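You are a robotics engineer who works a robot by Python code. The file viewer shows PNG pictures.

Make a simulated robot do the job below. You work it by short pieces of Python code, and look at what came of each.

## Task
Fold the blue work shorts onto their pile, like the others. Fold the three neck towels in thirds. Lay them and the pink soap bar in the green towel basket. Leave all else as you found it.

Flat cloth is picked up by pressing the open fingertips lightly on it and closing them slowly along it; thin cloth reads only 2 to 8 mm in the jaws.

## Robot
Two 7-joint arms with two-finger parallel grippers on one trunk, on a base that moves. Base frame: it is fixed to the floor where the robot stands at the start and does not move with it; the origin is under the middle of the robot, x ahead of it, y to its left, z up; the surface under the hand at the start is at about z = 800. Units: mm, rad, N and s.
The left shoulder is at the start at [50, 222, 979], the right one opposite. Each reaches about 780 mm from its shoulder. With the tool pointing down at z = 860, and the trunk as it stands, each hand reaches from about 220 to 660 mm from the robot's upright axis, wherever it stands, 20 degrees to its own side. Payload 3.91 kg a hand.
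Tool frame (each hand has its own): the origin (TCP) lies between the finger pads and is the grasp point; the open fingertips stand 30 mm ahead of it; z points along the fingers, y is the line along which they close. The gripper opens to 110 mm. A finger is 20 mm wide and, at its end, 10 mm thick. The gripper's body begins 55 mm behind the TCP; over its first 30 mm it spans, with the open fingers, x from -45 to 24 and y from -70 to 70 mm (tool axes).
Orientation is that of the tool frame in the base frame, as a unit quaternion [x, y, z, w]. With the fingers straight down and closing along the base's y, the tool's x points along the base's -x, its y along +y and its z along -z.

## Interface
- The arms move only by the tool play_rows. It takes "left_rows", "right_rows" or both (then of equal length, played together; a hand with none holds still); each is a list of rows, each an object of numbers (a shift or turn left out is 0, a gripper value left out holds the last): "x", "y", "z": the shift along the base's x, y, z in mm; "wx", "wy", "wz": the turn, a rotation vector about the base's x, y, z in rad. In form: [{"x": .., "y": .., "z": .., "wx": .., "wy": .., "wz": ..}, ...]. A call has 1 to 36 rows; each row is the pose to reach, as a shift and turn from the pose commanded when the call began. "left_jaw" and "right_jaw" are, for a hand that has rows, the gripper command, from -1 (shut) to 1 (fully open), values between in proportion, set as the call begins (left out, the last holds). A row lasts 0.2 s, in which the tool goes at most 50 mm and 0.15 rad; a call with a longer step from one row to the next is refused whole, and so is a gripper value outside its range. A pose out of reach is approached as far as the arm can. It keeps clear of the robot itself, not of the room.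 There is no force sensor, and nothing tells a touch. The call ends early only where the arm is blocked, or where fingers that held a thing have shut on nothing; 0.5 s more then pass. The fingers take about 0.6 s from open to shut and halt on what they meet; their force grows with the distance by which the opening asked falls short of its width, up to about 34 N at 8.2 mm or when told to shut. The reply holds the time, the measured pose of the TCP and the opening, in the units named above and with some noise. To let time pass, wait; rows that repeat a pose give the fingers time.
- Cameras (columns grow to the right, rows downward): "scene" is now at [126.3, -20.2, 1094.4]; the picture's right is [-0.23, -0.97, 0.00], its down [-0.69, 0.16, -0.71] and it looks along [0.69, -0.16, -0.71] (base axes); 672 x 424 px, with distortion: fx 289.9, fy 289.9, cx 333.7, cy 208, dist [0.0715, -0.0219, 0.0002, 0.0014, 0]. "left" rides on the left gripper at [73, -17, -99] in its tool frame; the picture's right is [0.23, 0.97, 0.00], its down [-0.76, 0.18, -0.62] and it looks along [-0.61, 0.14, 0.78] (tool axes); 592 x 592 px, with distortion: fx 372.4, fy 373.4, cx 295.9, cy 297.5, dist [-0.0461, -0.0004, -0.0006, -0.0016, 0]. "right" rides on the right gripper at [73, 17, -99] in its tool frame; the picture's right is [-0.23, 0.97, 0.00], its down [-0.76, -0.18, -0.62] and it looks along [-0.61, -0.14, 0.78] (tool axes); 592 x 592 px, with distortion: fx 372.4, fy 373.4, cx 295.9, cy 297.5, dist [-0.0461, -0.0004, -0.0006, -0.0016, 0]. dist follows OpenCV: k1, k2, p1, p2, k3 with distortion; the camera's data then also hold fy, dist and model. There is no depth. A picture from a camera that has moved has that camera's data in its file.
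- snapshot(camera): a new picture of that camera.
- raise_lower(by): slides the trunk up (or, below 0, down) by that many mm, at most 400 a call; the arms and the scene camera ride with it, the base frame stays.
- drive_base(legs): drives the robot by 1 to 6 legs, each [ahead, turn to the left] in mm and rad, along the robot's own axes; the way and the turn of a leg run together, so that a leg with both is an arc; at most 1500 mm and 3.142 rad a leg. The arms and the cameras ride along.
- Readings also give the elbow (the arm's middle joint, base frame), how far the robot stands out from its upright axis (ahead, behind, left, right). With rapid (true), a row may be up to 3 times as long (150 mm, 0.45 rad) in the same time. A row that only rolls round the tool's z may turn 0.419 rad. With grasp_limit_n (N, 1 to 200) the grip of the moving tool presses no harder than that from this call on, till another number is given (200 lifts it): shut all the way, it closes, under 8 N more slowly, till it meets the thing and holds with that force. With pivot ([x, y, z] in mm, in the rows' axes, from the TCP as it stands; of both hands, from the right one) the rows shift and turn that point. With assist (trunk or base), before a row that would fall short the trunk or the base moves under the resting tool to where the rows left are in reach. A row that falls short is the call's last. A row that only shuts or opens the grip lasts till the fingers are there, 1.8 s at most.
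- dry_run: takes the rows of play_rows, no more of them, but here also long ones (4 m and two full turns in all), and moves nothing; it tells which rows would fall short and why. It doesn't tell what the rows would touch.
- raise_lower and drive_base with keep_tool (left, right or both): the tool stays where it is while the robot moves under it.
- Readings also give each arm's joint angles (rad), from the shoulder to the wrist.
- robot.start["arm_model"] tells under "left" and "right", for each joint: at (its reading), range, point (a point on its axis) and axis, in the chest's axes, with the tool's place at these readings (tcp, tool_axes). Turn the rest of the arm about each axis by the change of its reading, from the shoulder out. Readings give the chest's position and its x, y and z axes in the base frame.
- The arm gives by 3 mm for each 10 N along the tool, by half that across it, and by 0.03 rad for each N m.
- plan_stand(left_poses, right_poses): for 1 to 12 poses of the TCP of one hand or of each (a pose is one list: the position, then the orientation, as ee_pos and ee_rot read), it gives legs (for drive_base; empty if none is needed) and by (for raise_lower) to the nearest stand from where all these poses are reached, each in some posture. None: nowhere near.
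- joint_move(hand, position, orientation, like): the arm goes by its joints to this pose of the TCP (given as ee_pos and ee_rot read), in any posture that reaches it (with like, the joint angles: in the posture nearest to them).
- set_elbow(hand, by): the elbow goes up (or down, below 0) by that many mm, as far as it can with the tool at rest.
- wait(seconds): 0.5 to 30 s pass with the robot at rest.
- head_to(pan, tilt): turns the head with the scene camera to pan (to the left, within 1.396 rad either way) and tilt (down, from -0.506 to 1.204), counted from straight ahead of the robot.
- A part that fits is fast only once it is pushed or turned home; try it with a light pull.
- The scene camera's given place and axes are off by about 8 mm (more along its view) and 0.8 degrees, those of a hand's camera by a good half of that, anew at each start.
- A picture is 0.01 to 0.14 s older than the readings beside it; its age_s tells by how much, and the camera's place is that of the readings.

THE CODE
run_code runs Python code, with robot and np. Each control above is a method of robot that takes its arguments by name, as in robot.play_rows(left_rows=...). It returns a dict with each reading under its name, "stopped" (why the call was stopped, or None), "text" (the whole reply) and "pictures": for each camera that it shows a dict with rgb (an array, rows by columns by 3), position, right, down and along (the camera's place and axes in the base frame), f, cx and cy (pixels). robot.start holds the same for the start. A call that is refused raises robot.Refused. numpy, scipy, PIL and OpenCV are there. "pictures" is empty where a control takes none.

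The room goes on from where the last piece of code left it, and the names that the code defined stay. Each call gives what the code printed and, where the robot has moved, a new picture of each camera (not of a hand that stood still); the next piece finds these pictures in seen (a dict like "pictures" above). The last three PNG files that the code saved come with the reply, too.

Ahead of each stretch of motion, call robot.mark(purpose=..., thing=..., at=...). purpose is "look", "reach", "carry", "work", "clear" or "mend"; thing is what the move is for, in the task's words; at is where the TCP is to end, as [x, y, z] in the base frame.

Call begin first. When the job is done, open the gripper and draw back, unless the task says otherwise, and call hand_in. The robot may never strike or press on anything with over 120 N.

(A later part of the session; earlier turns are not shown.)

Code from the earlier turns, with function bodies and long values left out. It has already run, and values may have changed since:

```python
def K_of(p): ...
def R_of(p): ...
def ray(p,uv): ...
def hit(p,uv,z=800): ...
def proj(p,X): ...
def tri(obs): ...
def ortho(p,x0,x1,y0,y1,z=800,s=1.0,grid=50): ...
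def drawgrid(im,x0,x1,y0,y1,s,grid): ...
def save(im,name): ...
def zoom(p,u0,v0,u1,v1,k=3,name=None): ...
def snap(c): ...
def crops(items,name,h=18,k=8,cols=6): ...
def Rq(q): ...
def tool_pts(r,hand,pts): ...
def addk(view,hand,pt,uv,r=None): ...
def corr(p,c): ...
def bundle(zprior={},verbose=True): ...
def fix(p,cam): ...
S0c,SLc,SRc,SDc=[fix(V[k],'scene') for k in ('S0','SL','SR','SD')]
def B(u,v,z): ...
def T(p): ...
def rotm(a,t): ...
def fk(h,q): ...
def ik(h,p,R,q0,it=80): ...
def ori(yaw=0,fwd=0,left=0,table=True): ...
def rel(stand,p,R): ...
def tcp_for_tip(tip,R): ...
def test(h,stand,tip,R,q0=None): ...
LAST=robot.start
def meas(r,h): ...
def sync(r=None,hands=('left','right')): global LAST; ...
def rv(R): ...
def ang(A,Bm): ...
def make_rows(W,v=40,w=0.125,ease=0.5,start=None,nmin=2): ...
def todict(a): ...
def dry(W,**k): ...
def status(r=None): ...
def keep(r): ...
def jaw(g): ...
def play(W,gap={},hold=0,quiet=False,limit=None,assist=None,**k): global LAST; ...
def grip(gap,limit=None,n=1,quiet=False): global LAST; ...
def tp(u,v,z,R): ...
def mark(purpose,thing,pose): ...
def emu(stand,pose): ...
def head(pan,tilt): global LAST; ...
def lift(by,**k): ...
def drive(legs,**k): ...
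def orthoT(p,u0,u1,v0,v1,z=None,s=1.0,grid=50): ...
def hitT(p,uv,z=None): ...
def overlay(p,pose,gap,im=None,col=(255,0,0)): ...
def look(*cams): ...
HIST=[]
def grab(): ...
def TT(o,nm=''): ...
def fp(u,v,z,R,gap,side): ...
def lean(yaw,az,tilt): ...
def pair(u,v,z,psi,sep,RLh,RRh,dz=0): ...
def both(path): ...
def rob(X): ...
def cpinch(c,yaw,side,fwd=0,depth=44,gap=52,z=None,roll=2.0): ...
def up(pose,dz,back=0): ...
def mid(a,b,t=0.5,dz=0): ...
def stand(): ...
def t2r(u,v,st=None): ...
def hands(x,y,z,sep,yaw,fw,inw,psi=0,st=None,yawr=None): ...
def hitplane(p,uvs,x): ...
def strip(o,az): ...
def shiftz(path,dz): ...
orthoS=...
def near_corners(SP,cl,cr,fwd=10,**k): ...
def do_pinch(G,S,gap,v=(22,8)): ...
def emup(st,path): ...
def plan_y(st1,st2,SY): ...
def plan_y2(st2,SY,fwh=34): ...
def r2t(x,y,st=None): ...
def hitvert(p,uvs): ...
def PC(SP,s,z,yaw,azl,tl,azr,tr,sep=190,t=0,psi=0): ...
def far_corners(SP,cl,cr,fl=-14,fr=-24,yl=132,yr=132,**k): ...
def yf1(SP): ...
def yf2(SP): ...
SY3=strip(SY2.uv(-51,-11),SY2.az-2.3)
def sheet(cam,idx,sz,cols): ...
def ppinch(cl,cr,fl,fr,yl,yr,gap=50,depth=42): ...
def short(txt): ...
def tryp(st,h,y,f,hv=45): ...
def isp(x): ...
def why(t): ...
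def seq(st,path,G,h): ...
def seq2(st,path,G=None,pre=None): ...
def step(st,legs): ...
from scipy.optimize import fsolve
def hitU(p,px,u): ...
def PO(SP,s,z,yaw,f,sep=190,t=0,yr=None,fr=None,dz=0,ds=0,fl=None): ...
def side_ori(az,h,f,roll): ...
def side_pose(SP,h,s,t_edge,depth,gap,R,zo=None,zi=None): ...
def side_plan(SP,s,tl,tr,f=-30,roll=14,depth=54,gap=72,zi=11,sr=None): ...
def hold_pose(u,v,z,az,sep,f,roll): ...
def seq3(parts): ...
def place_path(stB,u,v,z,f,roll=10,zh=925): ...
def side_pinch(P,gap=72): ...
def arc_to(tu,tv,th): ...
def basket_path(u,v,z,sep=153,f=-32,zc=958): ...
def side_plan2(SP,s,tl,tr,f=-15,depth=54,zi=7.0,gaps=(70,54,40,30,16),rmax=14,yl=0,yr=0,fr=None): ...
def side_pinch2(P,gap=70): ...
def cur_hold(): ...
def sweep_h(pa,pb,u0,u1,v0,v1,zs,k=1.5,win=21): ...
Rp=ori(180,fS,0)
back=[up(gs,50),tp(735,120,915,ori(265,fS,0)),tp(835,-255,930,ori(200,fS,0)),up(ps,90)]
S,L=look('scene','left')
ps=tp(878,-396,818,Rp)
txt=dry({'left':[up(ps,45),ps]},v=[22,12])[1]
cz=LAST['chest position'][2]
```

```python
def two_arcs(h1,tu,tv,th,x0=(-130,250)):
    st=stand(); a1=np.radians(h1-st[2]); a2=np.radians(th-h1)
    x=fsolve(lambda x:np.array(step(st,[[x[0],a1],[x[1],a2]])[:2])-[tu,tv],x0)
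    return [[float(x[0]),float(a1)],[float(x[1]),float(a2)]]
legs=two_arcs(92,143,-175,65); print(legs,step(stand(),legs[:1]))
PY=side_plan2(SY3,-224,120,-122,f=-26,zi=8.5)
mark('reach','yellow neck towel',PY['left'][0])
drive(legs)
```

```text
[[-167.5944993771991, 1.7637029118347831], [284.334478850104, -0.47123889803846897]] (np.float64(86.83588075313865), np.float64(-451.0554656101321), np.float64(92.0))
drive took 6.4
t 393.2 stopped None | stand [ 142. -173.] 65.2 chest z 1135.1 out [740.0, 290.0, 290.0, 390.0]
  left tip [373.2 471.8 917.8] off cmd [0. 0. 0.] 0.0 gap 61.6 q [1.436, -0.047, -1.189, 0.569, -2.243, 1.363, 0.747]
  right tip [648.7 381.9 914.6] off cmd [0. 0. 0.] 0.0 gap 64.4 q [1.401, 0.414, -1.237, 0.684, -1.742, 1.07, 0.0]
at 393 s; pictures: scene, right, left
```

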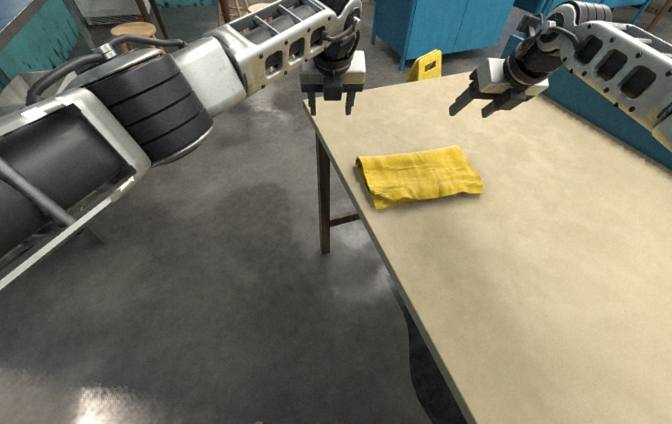

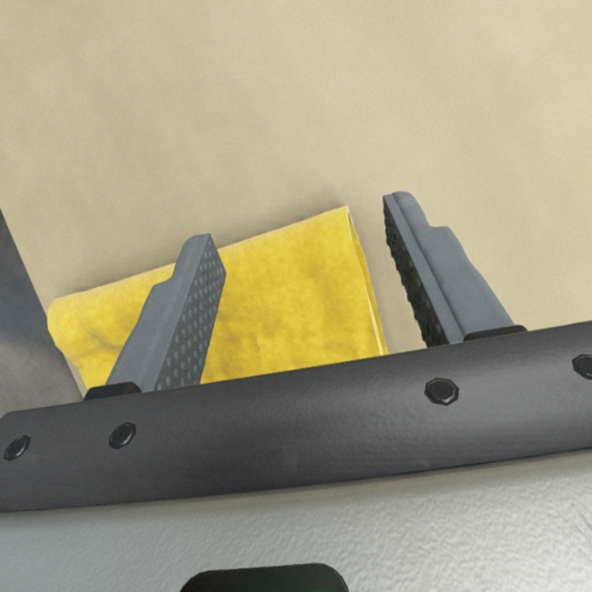

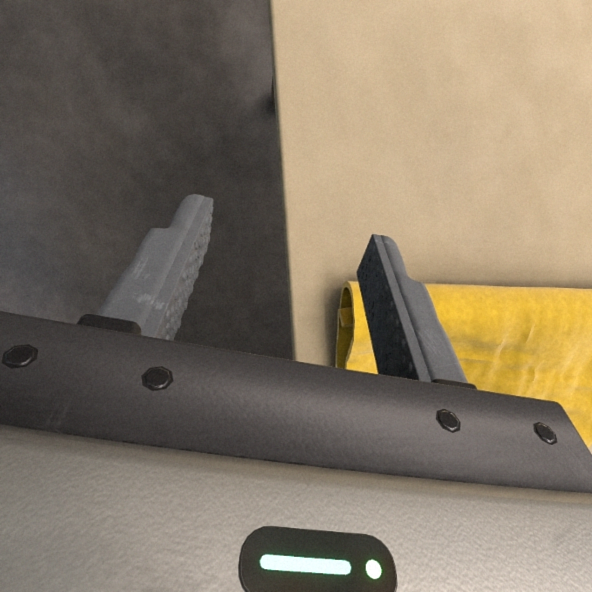

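```python
PY=side_plan2(SY3,-225,120,-121,f=-26,zi=8.5)
W={h:[up(PY[h][0],62)] for h in PY}
txt=dry({h:W[h]+PY[h] for h in W})[1]; print(why(txt))
if 'every row' in txt:
    play(W,v=34,gap={'left':70,'right':70})
    S,L,Rr=look('scene','left','right')
    save(np.hstack([overlay(L,PY['left'][0],70),overlay(Rr,PY['right'][0],70)]),'b.png')
    save(np.vstack([orthoS(L,SY3,-340,-120,-190,190,z=812,k=2.4),orthoS(Rr,SY3,-340,-120,-190,190,z=812,k=2.4)]),'c.png')
```

```text
OK
6 rows
t 394.9 stopped None | stand [ 143. -172.] 65.2 chest z 1135.1 out [700.0, 290.0, 290.0, 440.0]
  left tip [431.2 349.9 872.2] off cmd [-0.2 -0.2  0.3] 0.005 gap 69.6 q [1.248, -0.019, -1.278, 1.093, -2.41, 1.436, 1.344]
  right tip [632.6 328.4 872. ] off cmd [ 0.1 -0.3  0.1] 0.008 gap 70.4 q [1.299, 0.579, -1.248, 0.953, -1.702, 1.122, -0.058]
at 395 s; pictures: scene, right, left, b.png, c.png
```

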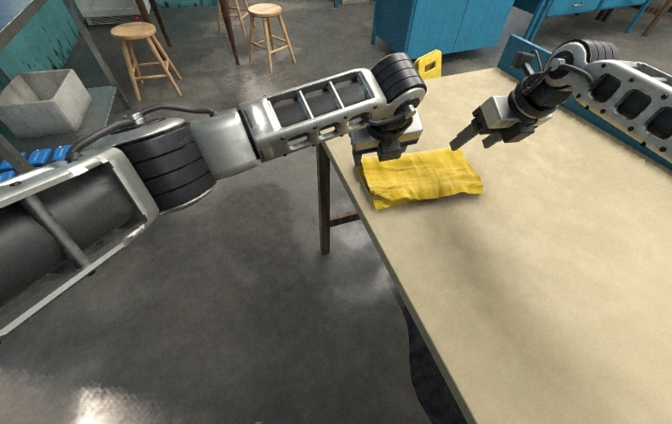

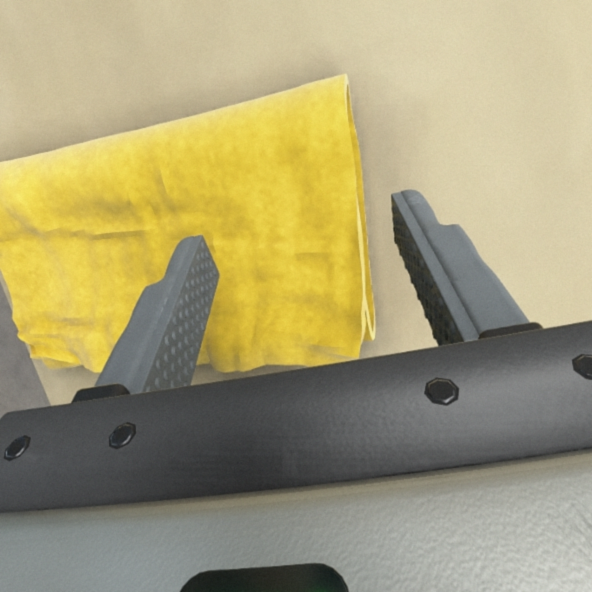

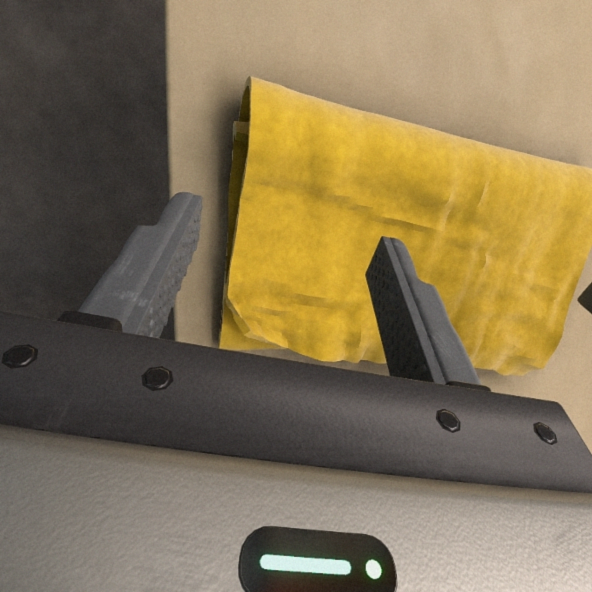

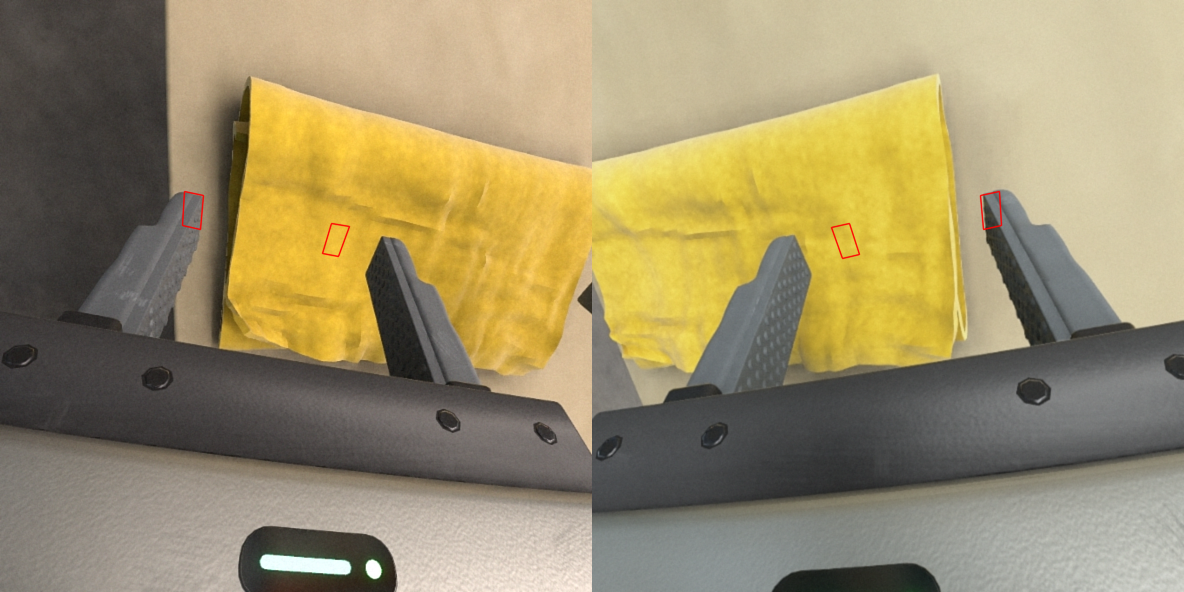

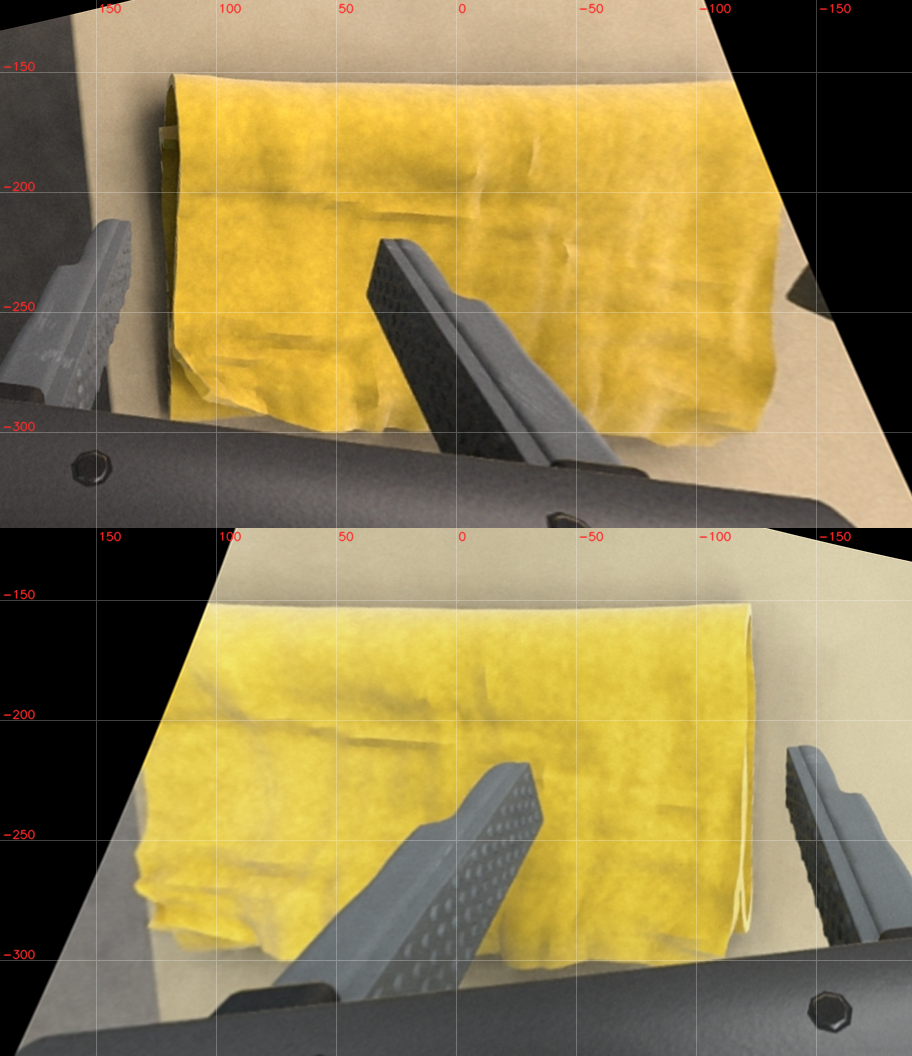

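```python
PY=side_plan2(SY3,-222,120,-122,f=-26,zi=8.5,depth=51,gaps=(68,52,39,29,15))
txt=dry({h:PY[h] for h in PY})[1]; print(why(txt))
if 'every row' in txt:
    side_pinch2(PY,gap=68)
```

```text
OK
after slow close [31.0, 28.7] [np.float64(0.9), np.float64(1.1)]
3 rows
t 400.5 stopped None | stand [ 143. -172.] 65.2 chest z 1135.1 out [700.0, 290.0, 290.0, 410.0]
  left tip [455.4 349.1 813.5] off cmd [-0.2  0.   0.5] 0.003 gap 10.0 q [1.154, -0.061, -1.309, 0.962, -2.452, 1.204, 1.323]
  right tip [609.1 332.8 813.7] off cmd [-0.1  0.1  0.6] 0.004 gap 14.4 q [1.194, 0.499, -1.208, 0.81, -1.611, 1.052, -0.222]
at 401 s; pictures: scene, right, left
```

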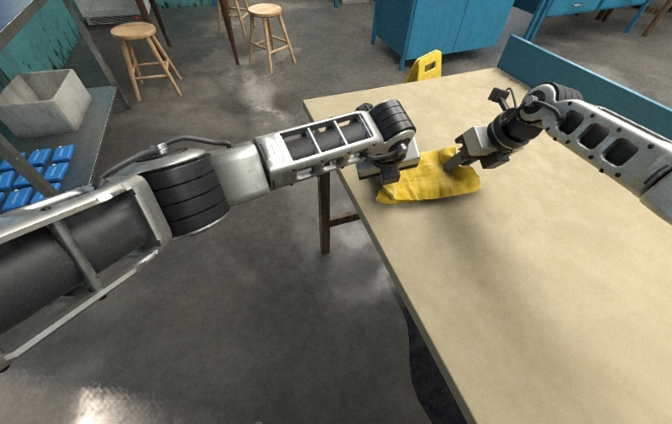

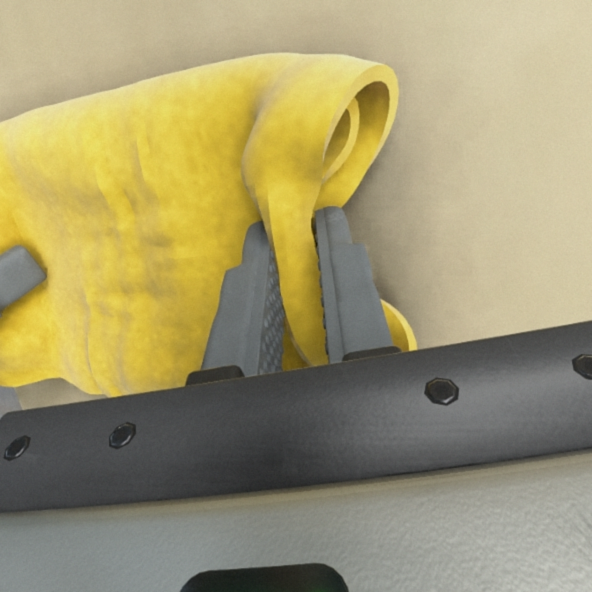

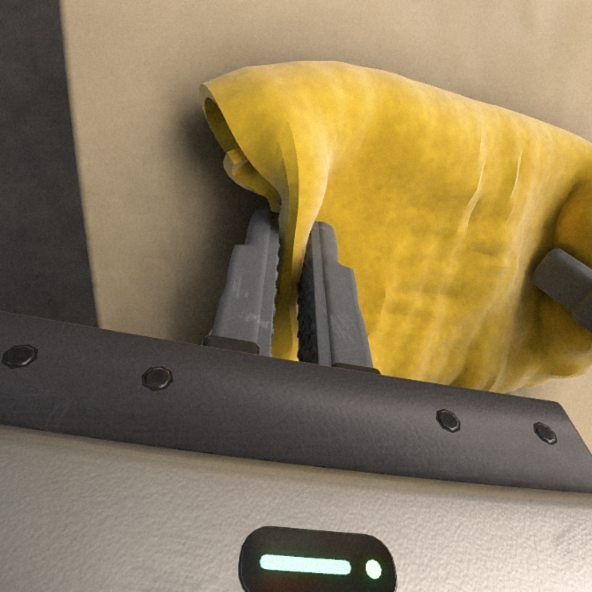

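```python
c,sep=cur_hold(); print(c,sep)
mark('carry','yellow neck towel',B(880,-560,890))
l1=hold_pose(c[0]-4,c[1]+4,882,83,sep+1,-26,14)
txt=dry(both([l1]),v=18)[1]; print(why(txt))
if 'every row' in txt:
    play(both([l1]),v=18)
    S=look('scene'); zoom(S,340,100,520,230,k=6,name='a.png')
```

```text
[532.45 340.89 813.05] 154.55443589413986
OK
6 rows
t 402.2 stopped None | stand [ 143. -172.] 65.2 chest z 1135.1 out [700.0, 290.0, 290.0, 430.0]
  left tip [451.  354.7 881.7] off cmd [-0.3  0.3 -0.3] 0.001 gap 10.0 q [1.255, -0.016, -1.251, 1.072, -2.377, 1.335, 1.293]
  right tip [605.4 335.6 882.1] off cmd [-0.2  0.3  0.1] 0.003 gap 14.4 q [1.299, 0.55, -1.21, 0.935, -1.627, 1.159, -0.086]
at 402 s; pictures: scene, right, left, a.png
```

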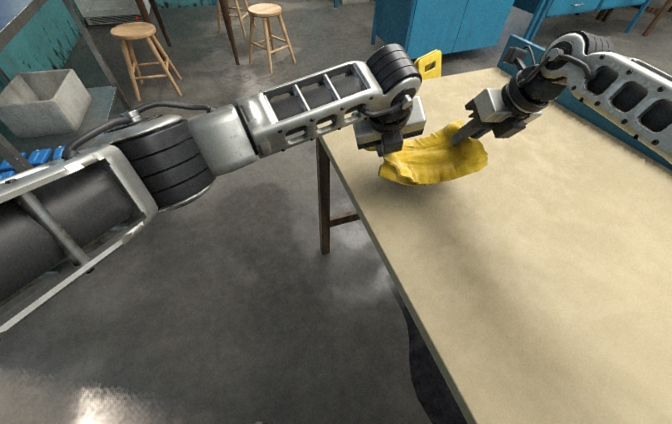

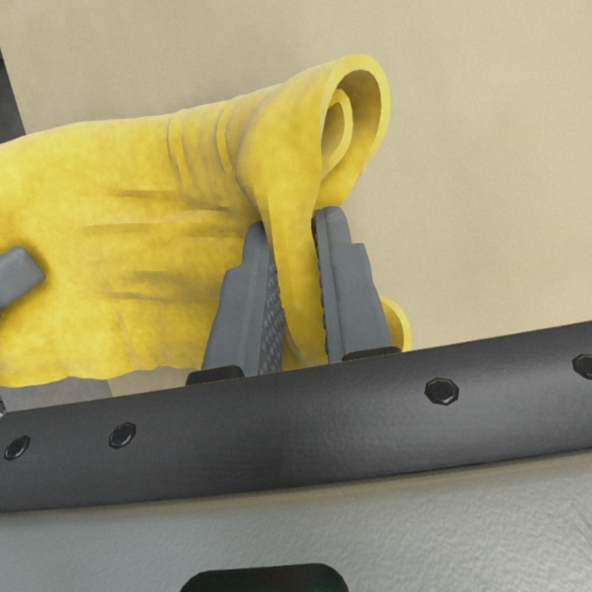

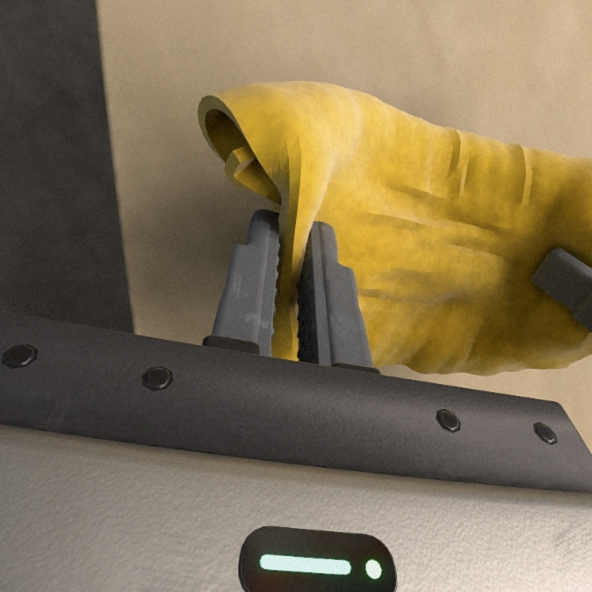

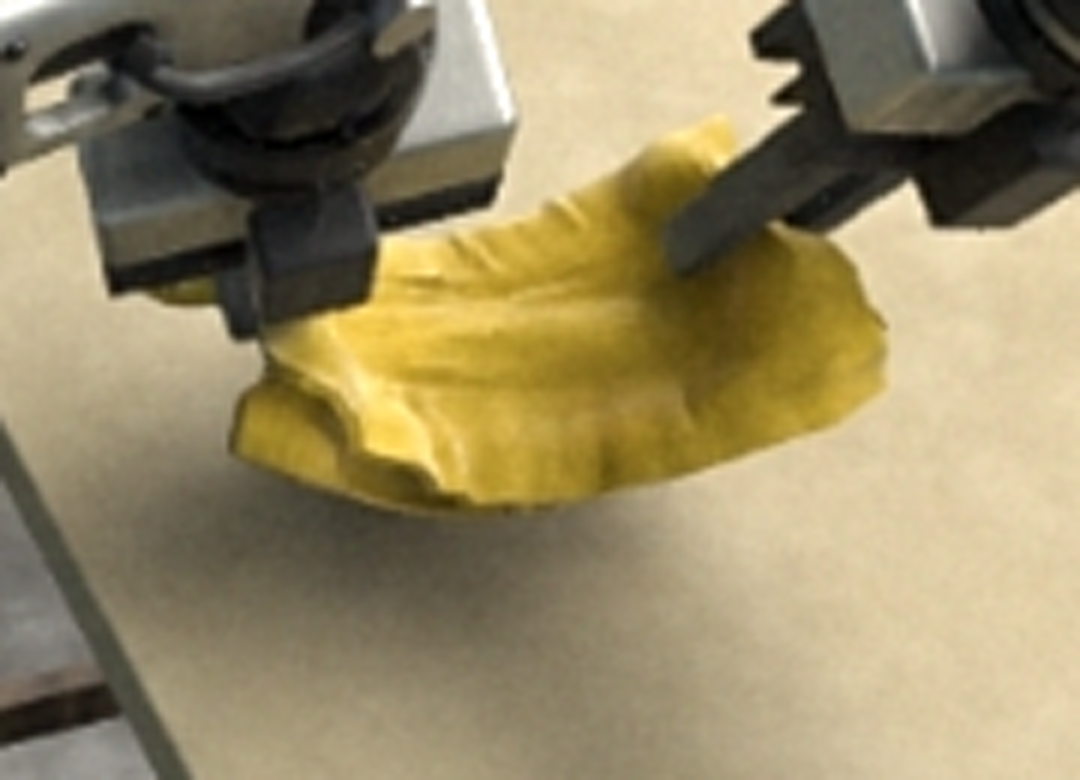

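```python
c=r2t(650,-35)
carry=hold_pose(c[0],c[1],965,stand()[2]+9,155,-28,13.5)
txt=dry(both([carry]),v=30)[1]; print(why(txt))
if 'every row' in txt:
    play(both([carry]),v=30)
    legs=two_arcs(92,196,-354,-9,x0=(-280,160)); print(legs,step(stand(),legs[:1]))
    e=T(LAST['right_elbow']); print('elbow at B',r2t(*t2r(e[0],e[1]),(196,-354,-9)))
    if r2t(*t2r(e[0],e[1]),(196,-354,-9))[1]>-755: drive(legs)
```

```text
OK
6 rows
t 404.0 stopped None | stand [ 143. -172.] 65.2 chest z 1135.1 out [700.0, 290.0, 350.0, 400.0]
  left tip [372.4 424.4 965.3] off cmd [0.1 0.  0.3] 0.004 gap 9.8 q [1.361, 0.258, -1.14, 1.225, -2.183, 1.389, 0.969]
  right tip [521.2 382.5 965.4] off cmd [-0.3  0.3  0.4] 0.003 gap 14.3 q [1.456, 0.412, -1.264, 1.066, -1.782, 1.208, 0.4]
[[-287.14872796321976, 0.4677029118347833], [167.30859881461316, -1.7627825445142729]] (np.float64(86.29871512471672), np.float64(-451.0554982834119), np.float64(92.0))
elbow at B (np.float64(468.7627202390896), np.float64(-726.2509347842824))
drive took 6.6
t 410.6 stopped None | stand [ 196. -358.] -8.4 chest z 1135.1 out [700.0, 290.0, 350.0, 400.0]
  left tip [ 831.9 -404.3  965. ] off cmd [0. 0. 0.] 0.0 gap 9.4 q [1.361, 0.258, -1.141, 1.227, -2.187, 1.386, 0.969]
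  right tip [ 834.1 -559.4  965.3] off cmd [0. 0. 0.] 0.0 gap 12.7 q [1.456, 0.414, -1.264, 1.068, -1.782, 1.208, 0.398]
at 411 s; pictures: scene, right, left
```

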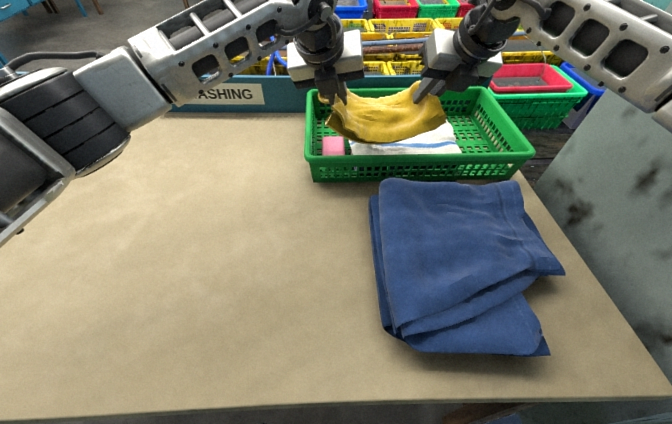

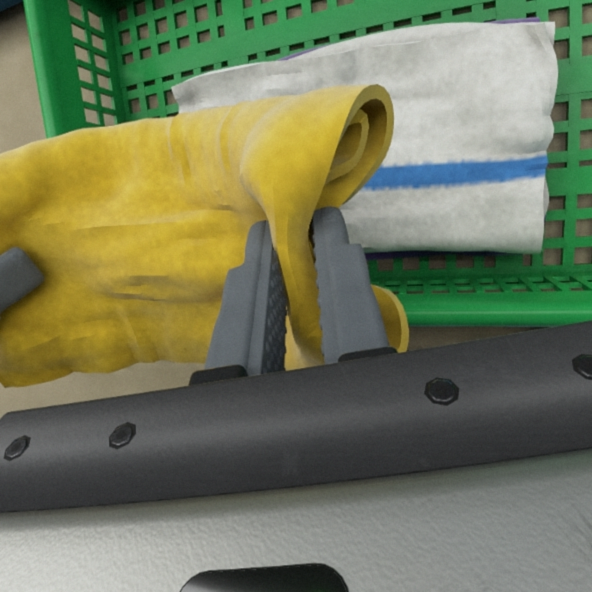

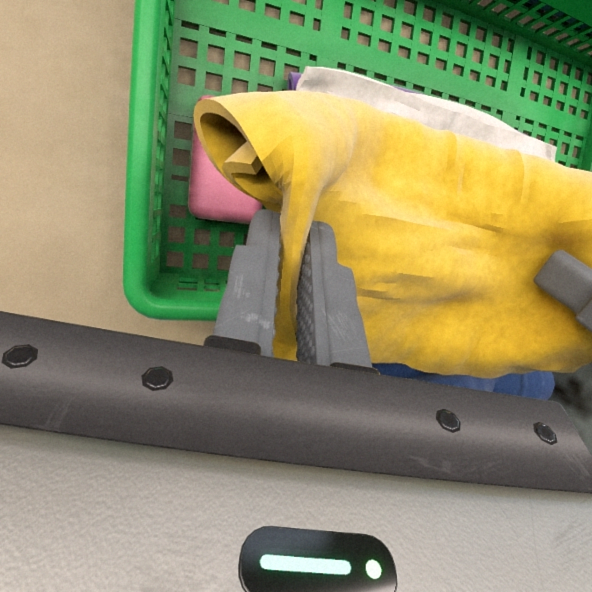

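```python
for f in (-28,-30,-32,-34):
    bp=[hold_pose(876,-545,952,0,155,f,12),hold_pose(883,-560,912,0,155,f,11),hold_pose(883,-560,867,0,155,f,10)]
    vv=[30,22,14]
    rel1=hold_pose(883,-560,868,0,174,f,10); rel2=hold_pose(883,-560,870,0,208,f,10)
    n,txt=dry(both(bp+[rel1,rel2]),v=vv+[10,19]); print(f,n,why(txt))
    if 'every row' in txt: break
fB=f
if 'every row' in txt:
    mark('carry','yellow neck towel',bp[-1][0])
    play(both(bp),v=vv)
    print(T(LAST['right_elbow']))
```

```text
-28 12 left hand would fall short: row 8, 9, 10 (row 8: joint 5 at its end (1 is at the shoulder
-30 12 OK
10 rows
t 413.2 stopped None | stand [ 196. -358.] -8.4 chest z 1135.1 out [740.0, 290.0, 290.0, 340.0]
  left tip [ 881.6 -482.   866.9] off cmd [-1.4  0.5 -0.1] 0.004 gap 9.4 q [1.4, -0.312, -1.333, 0.169, -2.066, 0.937, 0.641]
  right tip [ 883.  -637.2  867.1] off cmd [0.  0.2 0.1] 0.004 gap 12.5 q [1.351, 0.26, -1.248, 0.517, -1.747, 0.986, -0.014]
[ 487.51 -682.42 1078.  ]
at 413 s; pictures: scene, right, left
```

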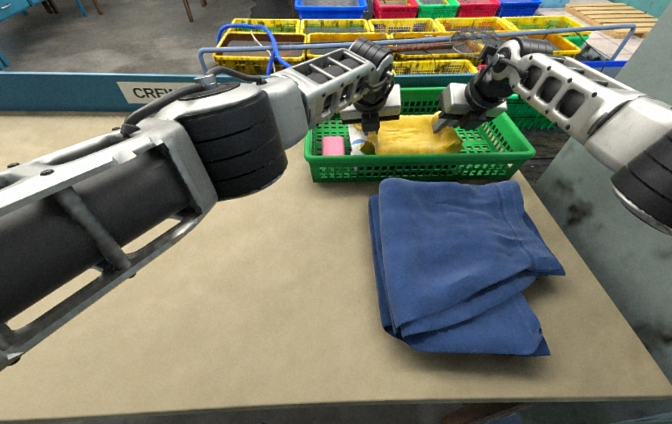

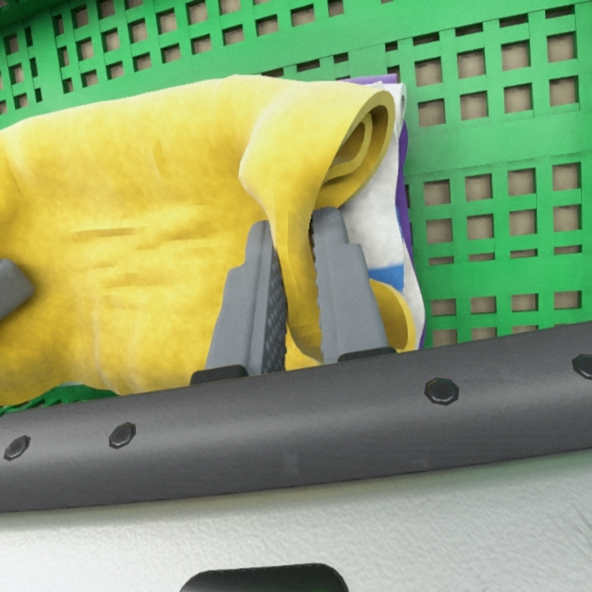

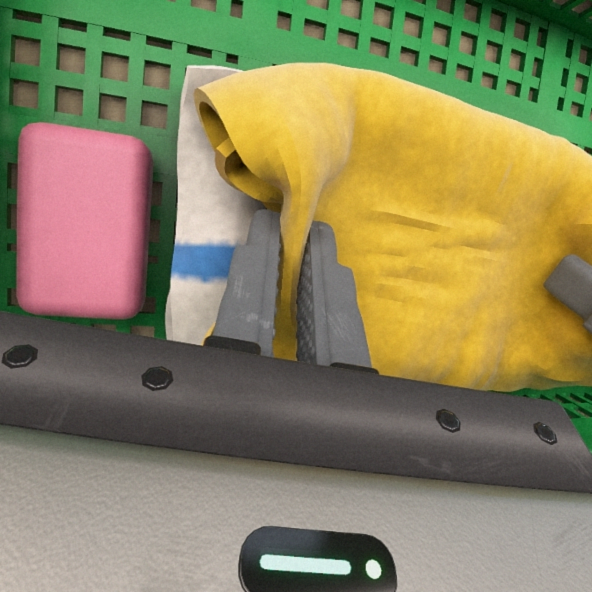

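```python
mark('clear','yellow neck towel',rel2[0])
play(both([rel1]),v=10,ease=0,nmin=1,gap={'left':29,'right':31},quiet=True)
play(both([rel2]),v=19,ease=0,nmin=1,gap={'left':64,'right':64})
S,L,Rr=look('scene','left','right')
H,C=sweep_h(L,Rr,790,970,-700,-420,list(range(820,900,2)),win=31)
for u in (930,905,880,855,830):
    print(u,[ (int(H[int((970-u)*1.5),int((-420-v)*1.5)]) if C[int((970-u)*1.5),int((-420-v)*1.5)]>0.6 else 0) for v in range(-505,-630,-15)])
save(np.vstack([orthoT(p,780,980,-720,-400,z=860,s=2.8) for p in (L,Rr)]),'a.png')
zoom(S,300,80,540,190,k=5,name='b.png')
```

```text
1 rows
t 414.9 stopped None | stand [ 196. -358.] -8.4 chest z 1135.8 out [750.0, 290.0, 290.0, 340.0]
  left tip [ 882.6 -455.8  869.9] off cmd [-0.4  0.2 -0.1] 0.005 gap 64.3 q [1.368, -0.091, -1.37, 0.546, -2.121, 1.021, 0.799]
  right tip [ 882.6 -663.9  869.7] off cmd [-0.4  0.1 -0.3] 0.004 gap 64.6 q [1.361, 0.269, -1.223, 0.443, -1.716, 0.995, -0.099]
930 [0, 0, 0, 0, 882, 878, 0, 0, 0]
905 [0, 854, 854, 856, 858, 860, 860, 0, 0]
880 [0, 0, 0, 854, 856, 856, 0, 0, 0]
855 [0, 0, 0, 0, 0, 0, 0, 0, 0]
830 [0, 0, 0, 896, 896, 0, 0, 0, 0]
at 415 s; pictures: scene, right, left, a.png, b.png
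```

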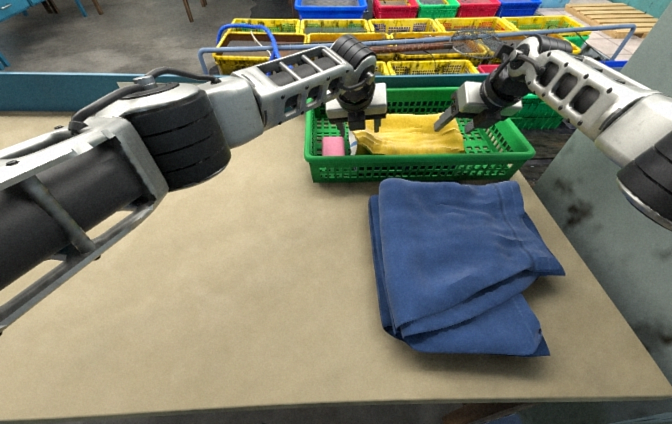

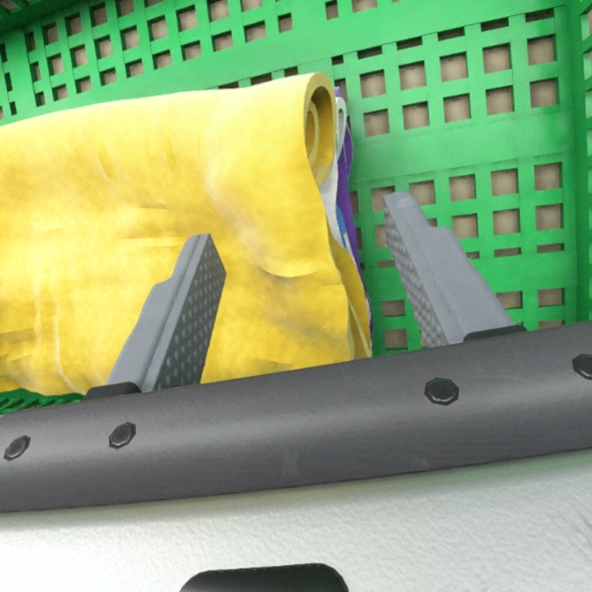

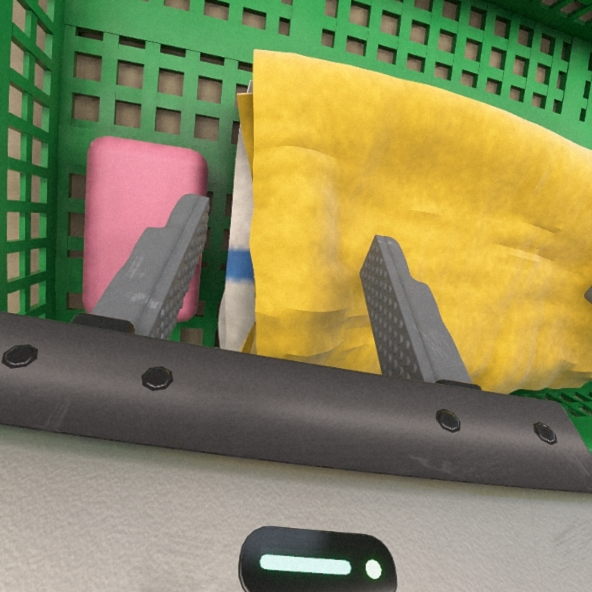

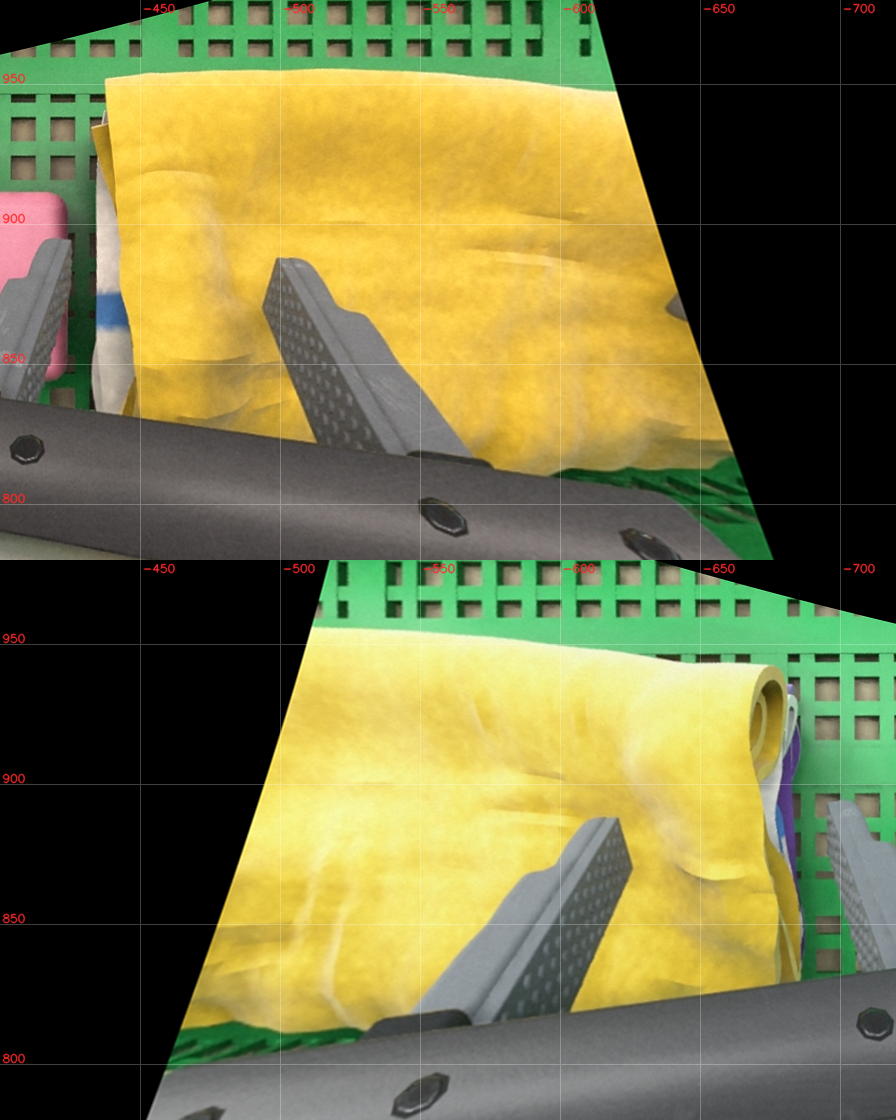

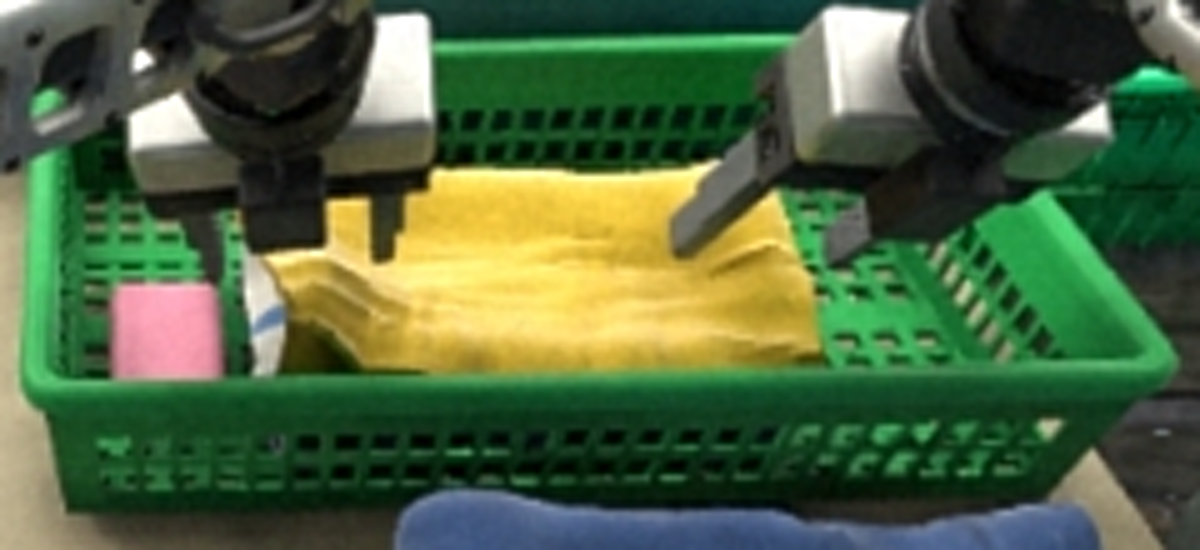

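```python
def hp(ul,vl,zl,ur,vr,zr,f,roll): return (tp(ul,vl,zl,side_ori(0,'left',f,roll)),tp(ur,vr,zr,side_ori(0,'right',f,roll)))
for f in (-30,-32,-34):
    stroke=[hp(866,-461,867,888,-662,867,f,9),hp(846,-436,866,889,-680,866,f,8),hp(828,-408,866,888,-700,866,f,7),hp(826,-400,884,884,-704,884,f,7),hp(845,-392,945,868,-682,945,f,9)]
    vv=[12,13,13,18,30]
    n,txt=dry(both(stroke),v=vv); print(f,n,why(txt))
    if 'every row' in txt: break
if 'every row' in txt:
    mark('clear','yellow neck towel',stroke[-1][0])
    play(both(stroke),v=vv,gap={'left':46,'right':46})
    print(T(LAST['right_elbow']))
    S,L,Rr=look('scene','left','right')
    save(np.vstack([orthoT(p,780,980,-720,-400,z=862,s=2.8) for p in (L,Rr)]),'a.png')
    zoom(S,300,80,540,190,k=5,name='b.png')
```

```text
-30 12 right hand would fall short: row 6, 7 (row 6: the arm is stretched; short by 8.0 mm and 0.0 rad; another posture of the arm reaches the last pose; wit
-32 12 OK
12 rows
t 418.2 stopped None | stand [ 196. -358.] -8.4 chest z 1135.8 out [730.0, 290.0, 360.0, 400.0]
  left tip [ 844.9 -392.3  945.1] off cmd [-0.1 -0.4  0.2] 0.005 gap 46.3 q [1.44, 0.291, -1.372, 1.223, -2.154, 1.267, 1.051]
  right tip [ 867.9 -682.8  945.3] off cmd [-0.3 -0.5  0.3] 0.011 gap 46.6 q [1.44, 0.466, -1.251, 0.791, -1.759, 1.094, 0.091]
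[ 465.09 -739.05 1106.  ]
at 418 s; pictures: scene, right, left, a.png, b.png
```

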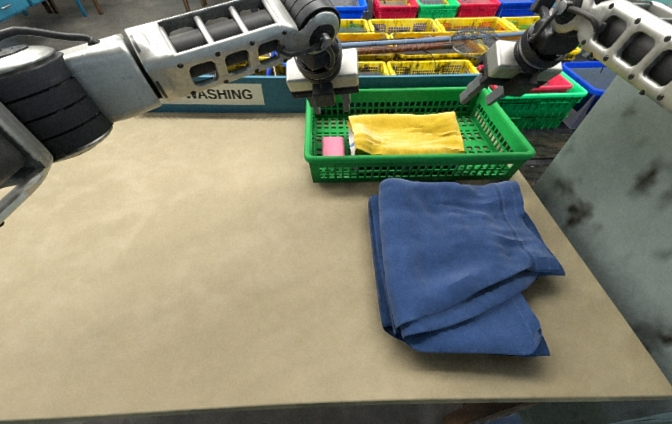

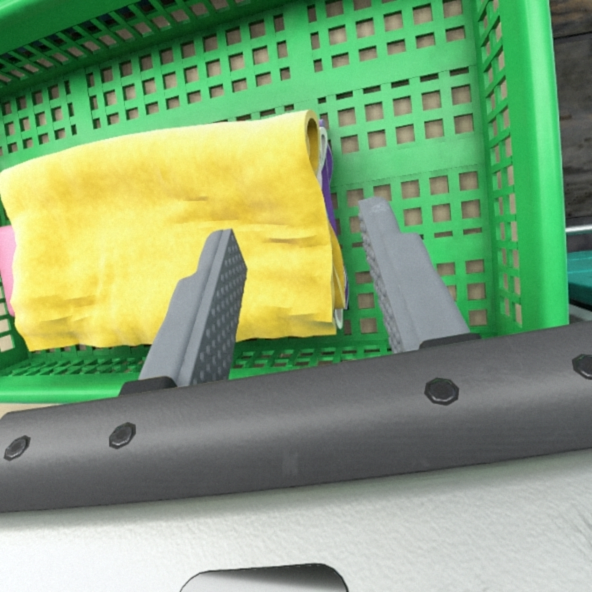

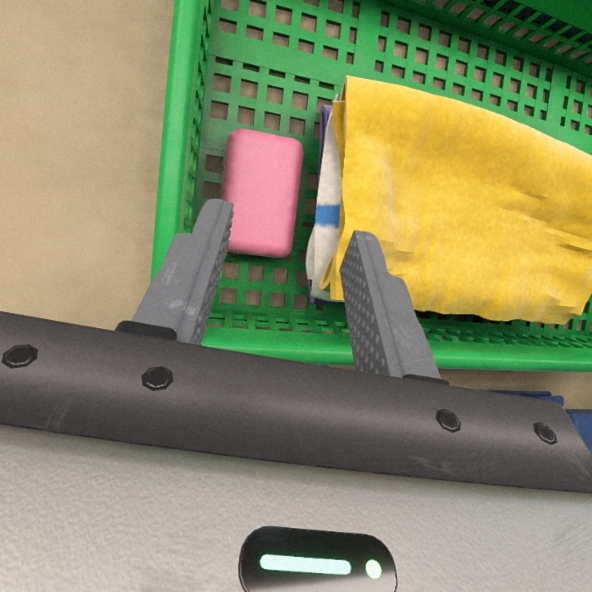

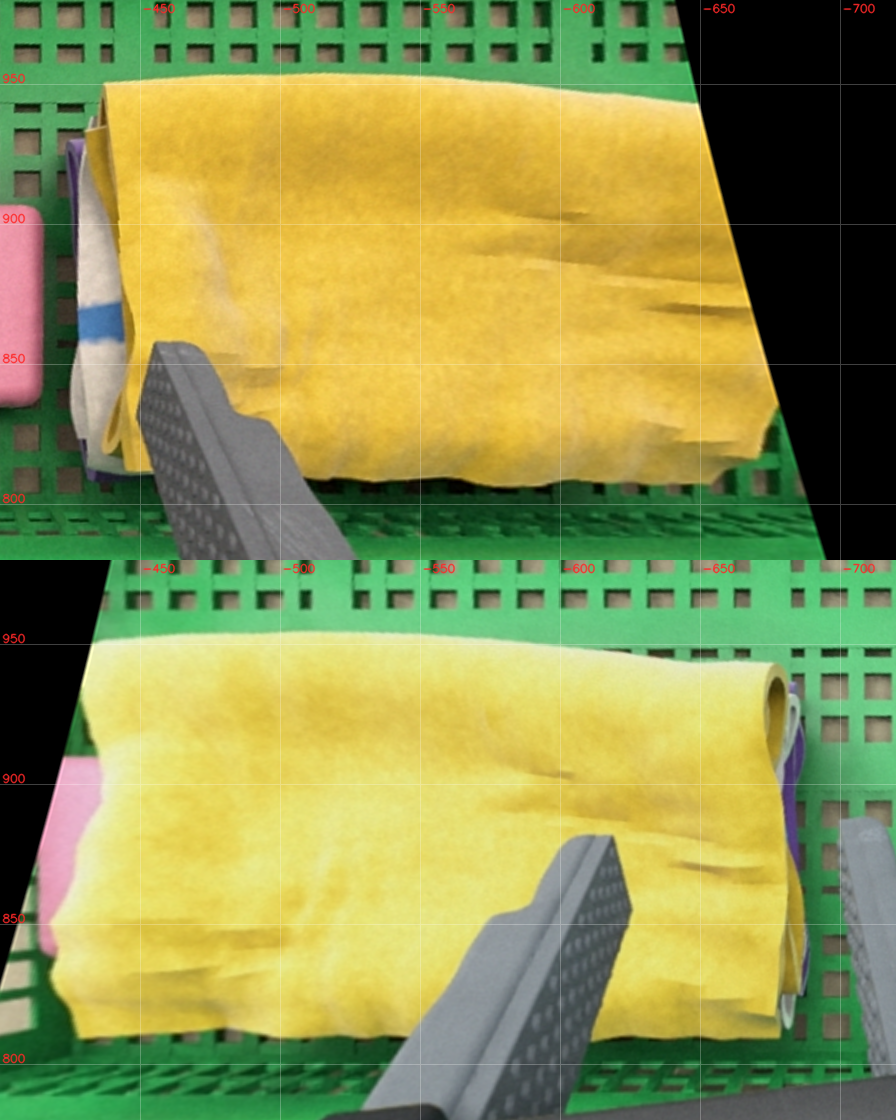

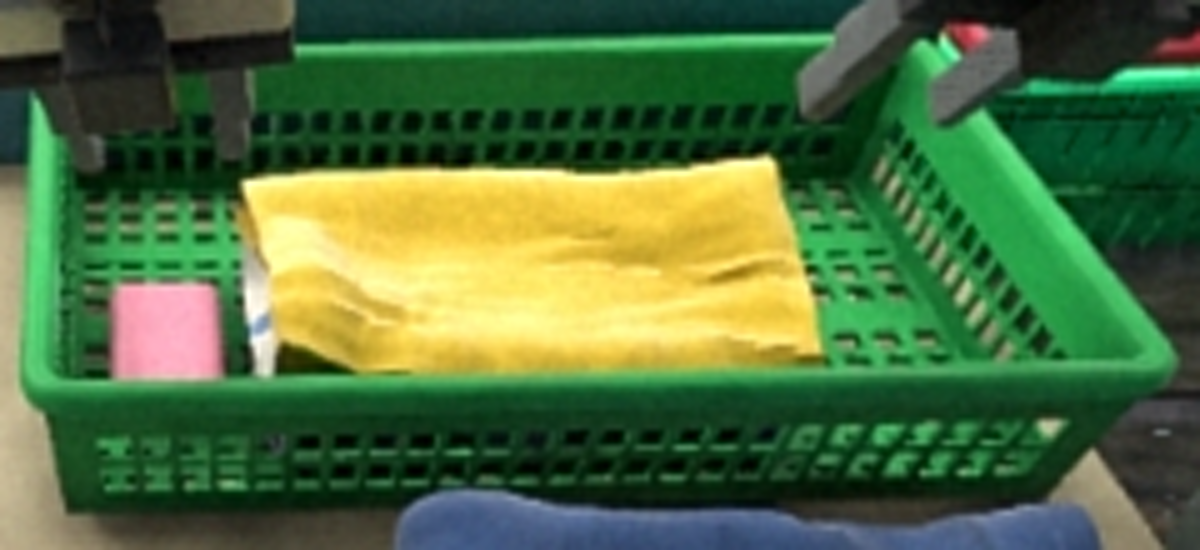

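```python
H,C=sweep_h(L,Rr,790,970,-700,-420,list(range(830,900,2)),win=31)
for u in (935,910,885,860,835,818):
    print(u,[ (int(H[int((970-u)*1.5),int((-420-v)*1.5)]) if C[int((970-u)*1.5),int((-420-v)*1.5)]>0.55 else 0) for v in range(-455,-670,-18)])
TT([(L,(347,76)),(S,(348.5,116))],'yellow far left'); TT([(Rr,(311,110)),(S,(454.5,111.5))],'yellow far right')
a=orthoT(S,370,800,-800,-400,z=845,s=1.8); b=orthoT(HIST[0]['scene'],370,800,-800,-400,z=822,s=1.8); c=orthoT(SRc,370,800,-800,-400,z=822,s=1.8)
save(np.hstack([a,c]),'a.png')
zoom(S,340,160,600,380,k=4,name='b.png')
save(np.hstack([orthoT(p,740,1100,-830,-300,z=875,s=1.3) for p in (HIST[13]['scene'],S)]),'c.png')
```

```text
935 [868, 876, 876, 878, 876, 874, 872, 868, 864, 862, 860, 848]
910 [866, 864, 0, 856, 854, 0, 856, 858, 862, 866, 0, 0]
885 [870, 0, 0, 0, 854, 854, 854, 856, 0, 0, 858, 858]
860 [0, 0, 864, 860, 856, 0, 0, 0, 0, 0, 0, 860]
835 [0, 0, 866, 862, 860, 0, 886, 0, 0, 0, 856, 856]
818 [0, 0, 0, 868, 848, 0, 0, 0, 0, 850, 852, 852]
yellow far left [ 949. -437.  864.] [[-0.8, 0.1], [0.2, -0.1]]
yellow far right [ 935. -683.  880.] [[2.7, 1.7], [-0.6, -0.4]]
at 418 s; pictures: a.png, b.png, c.png
```

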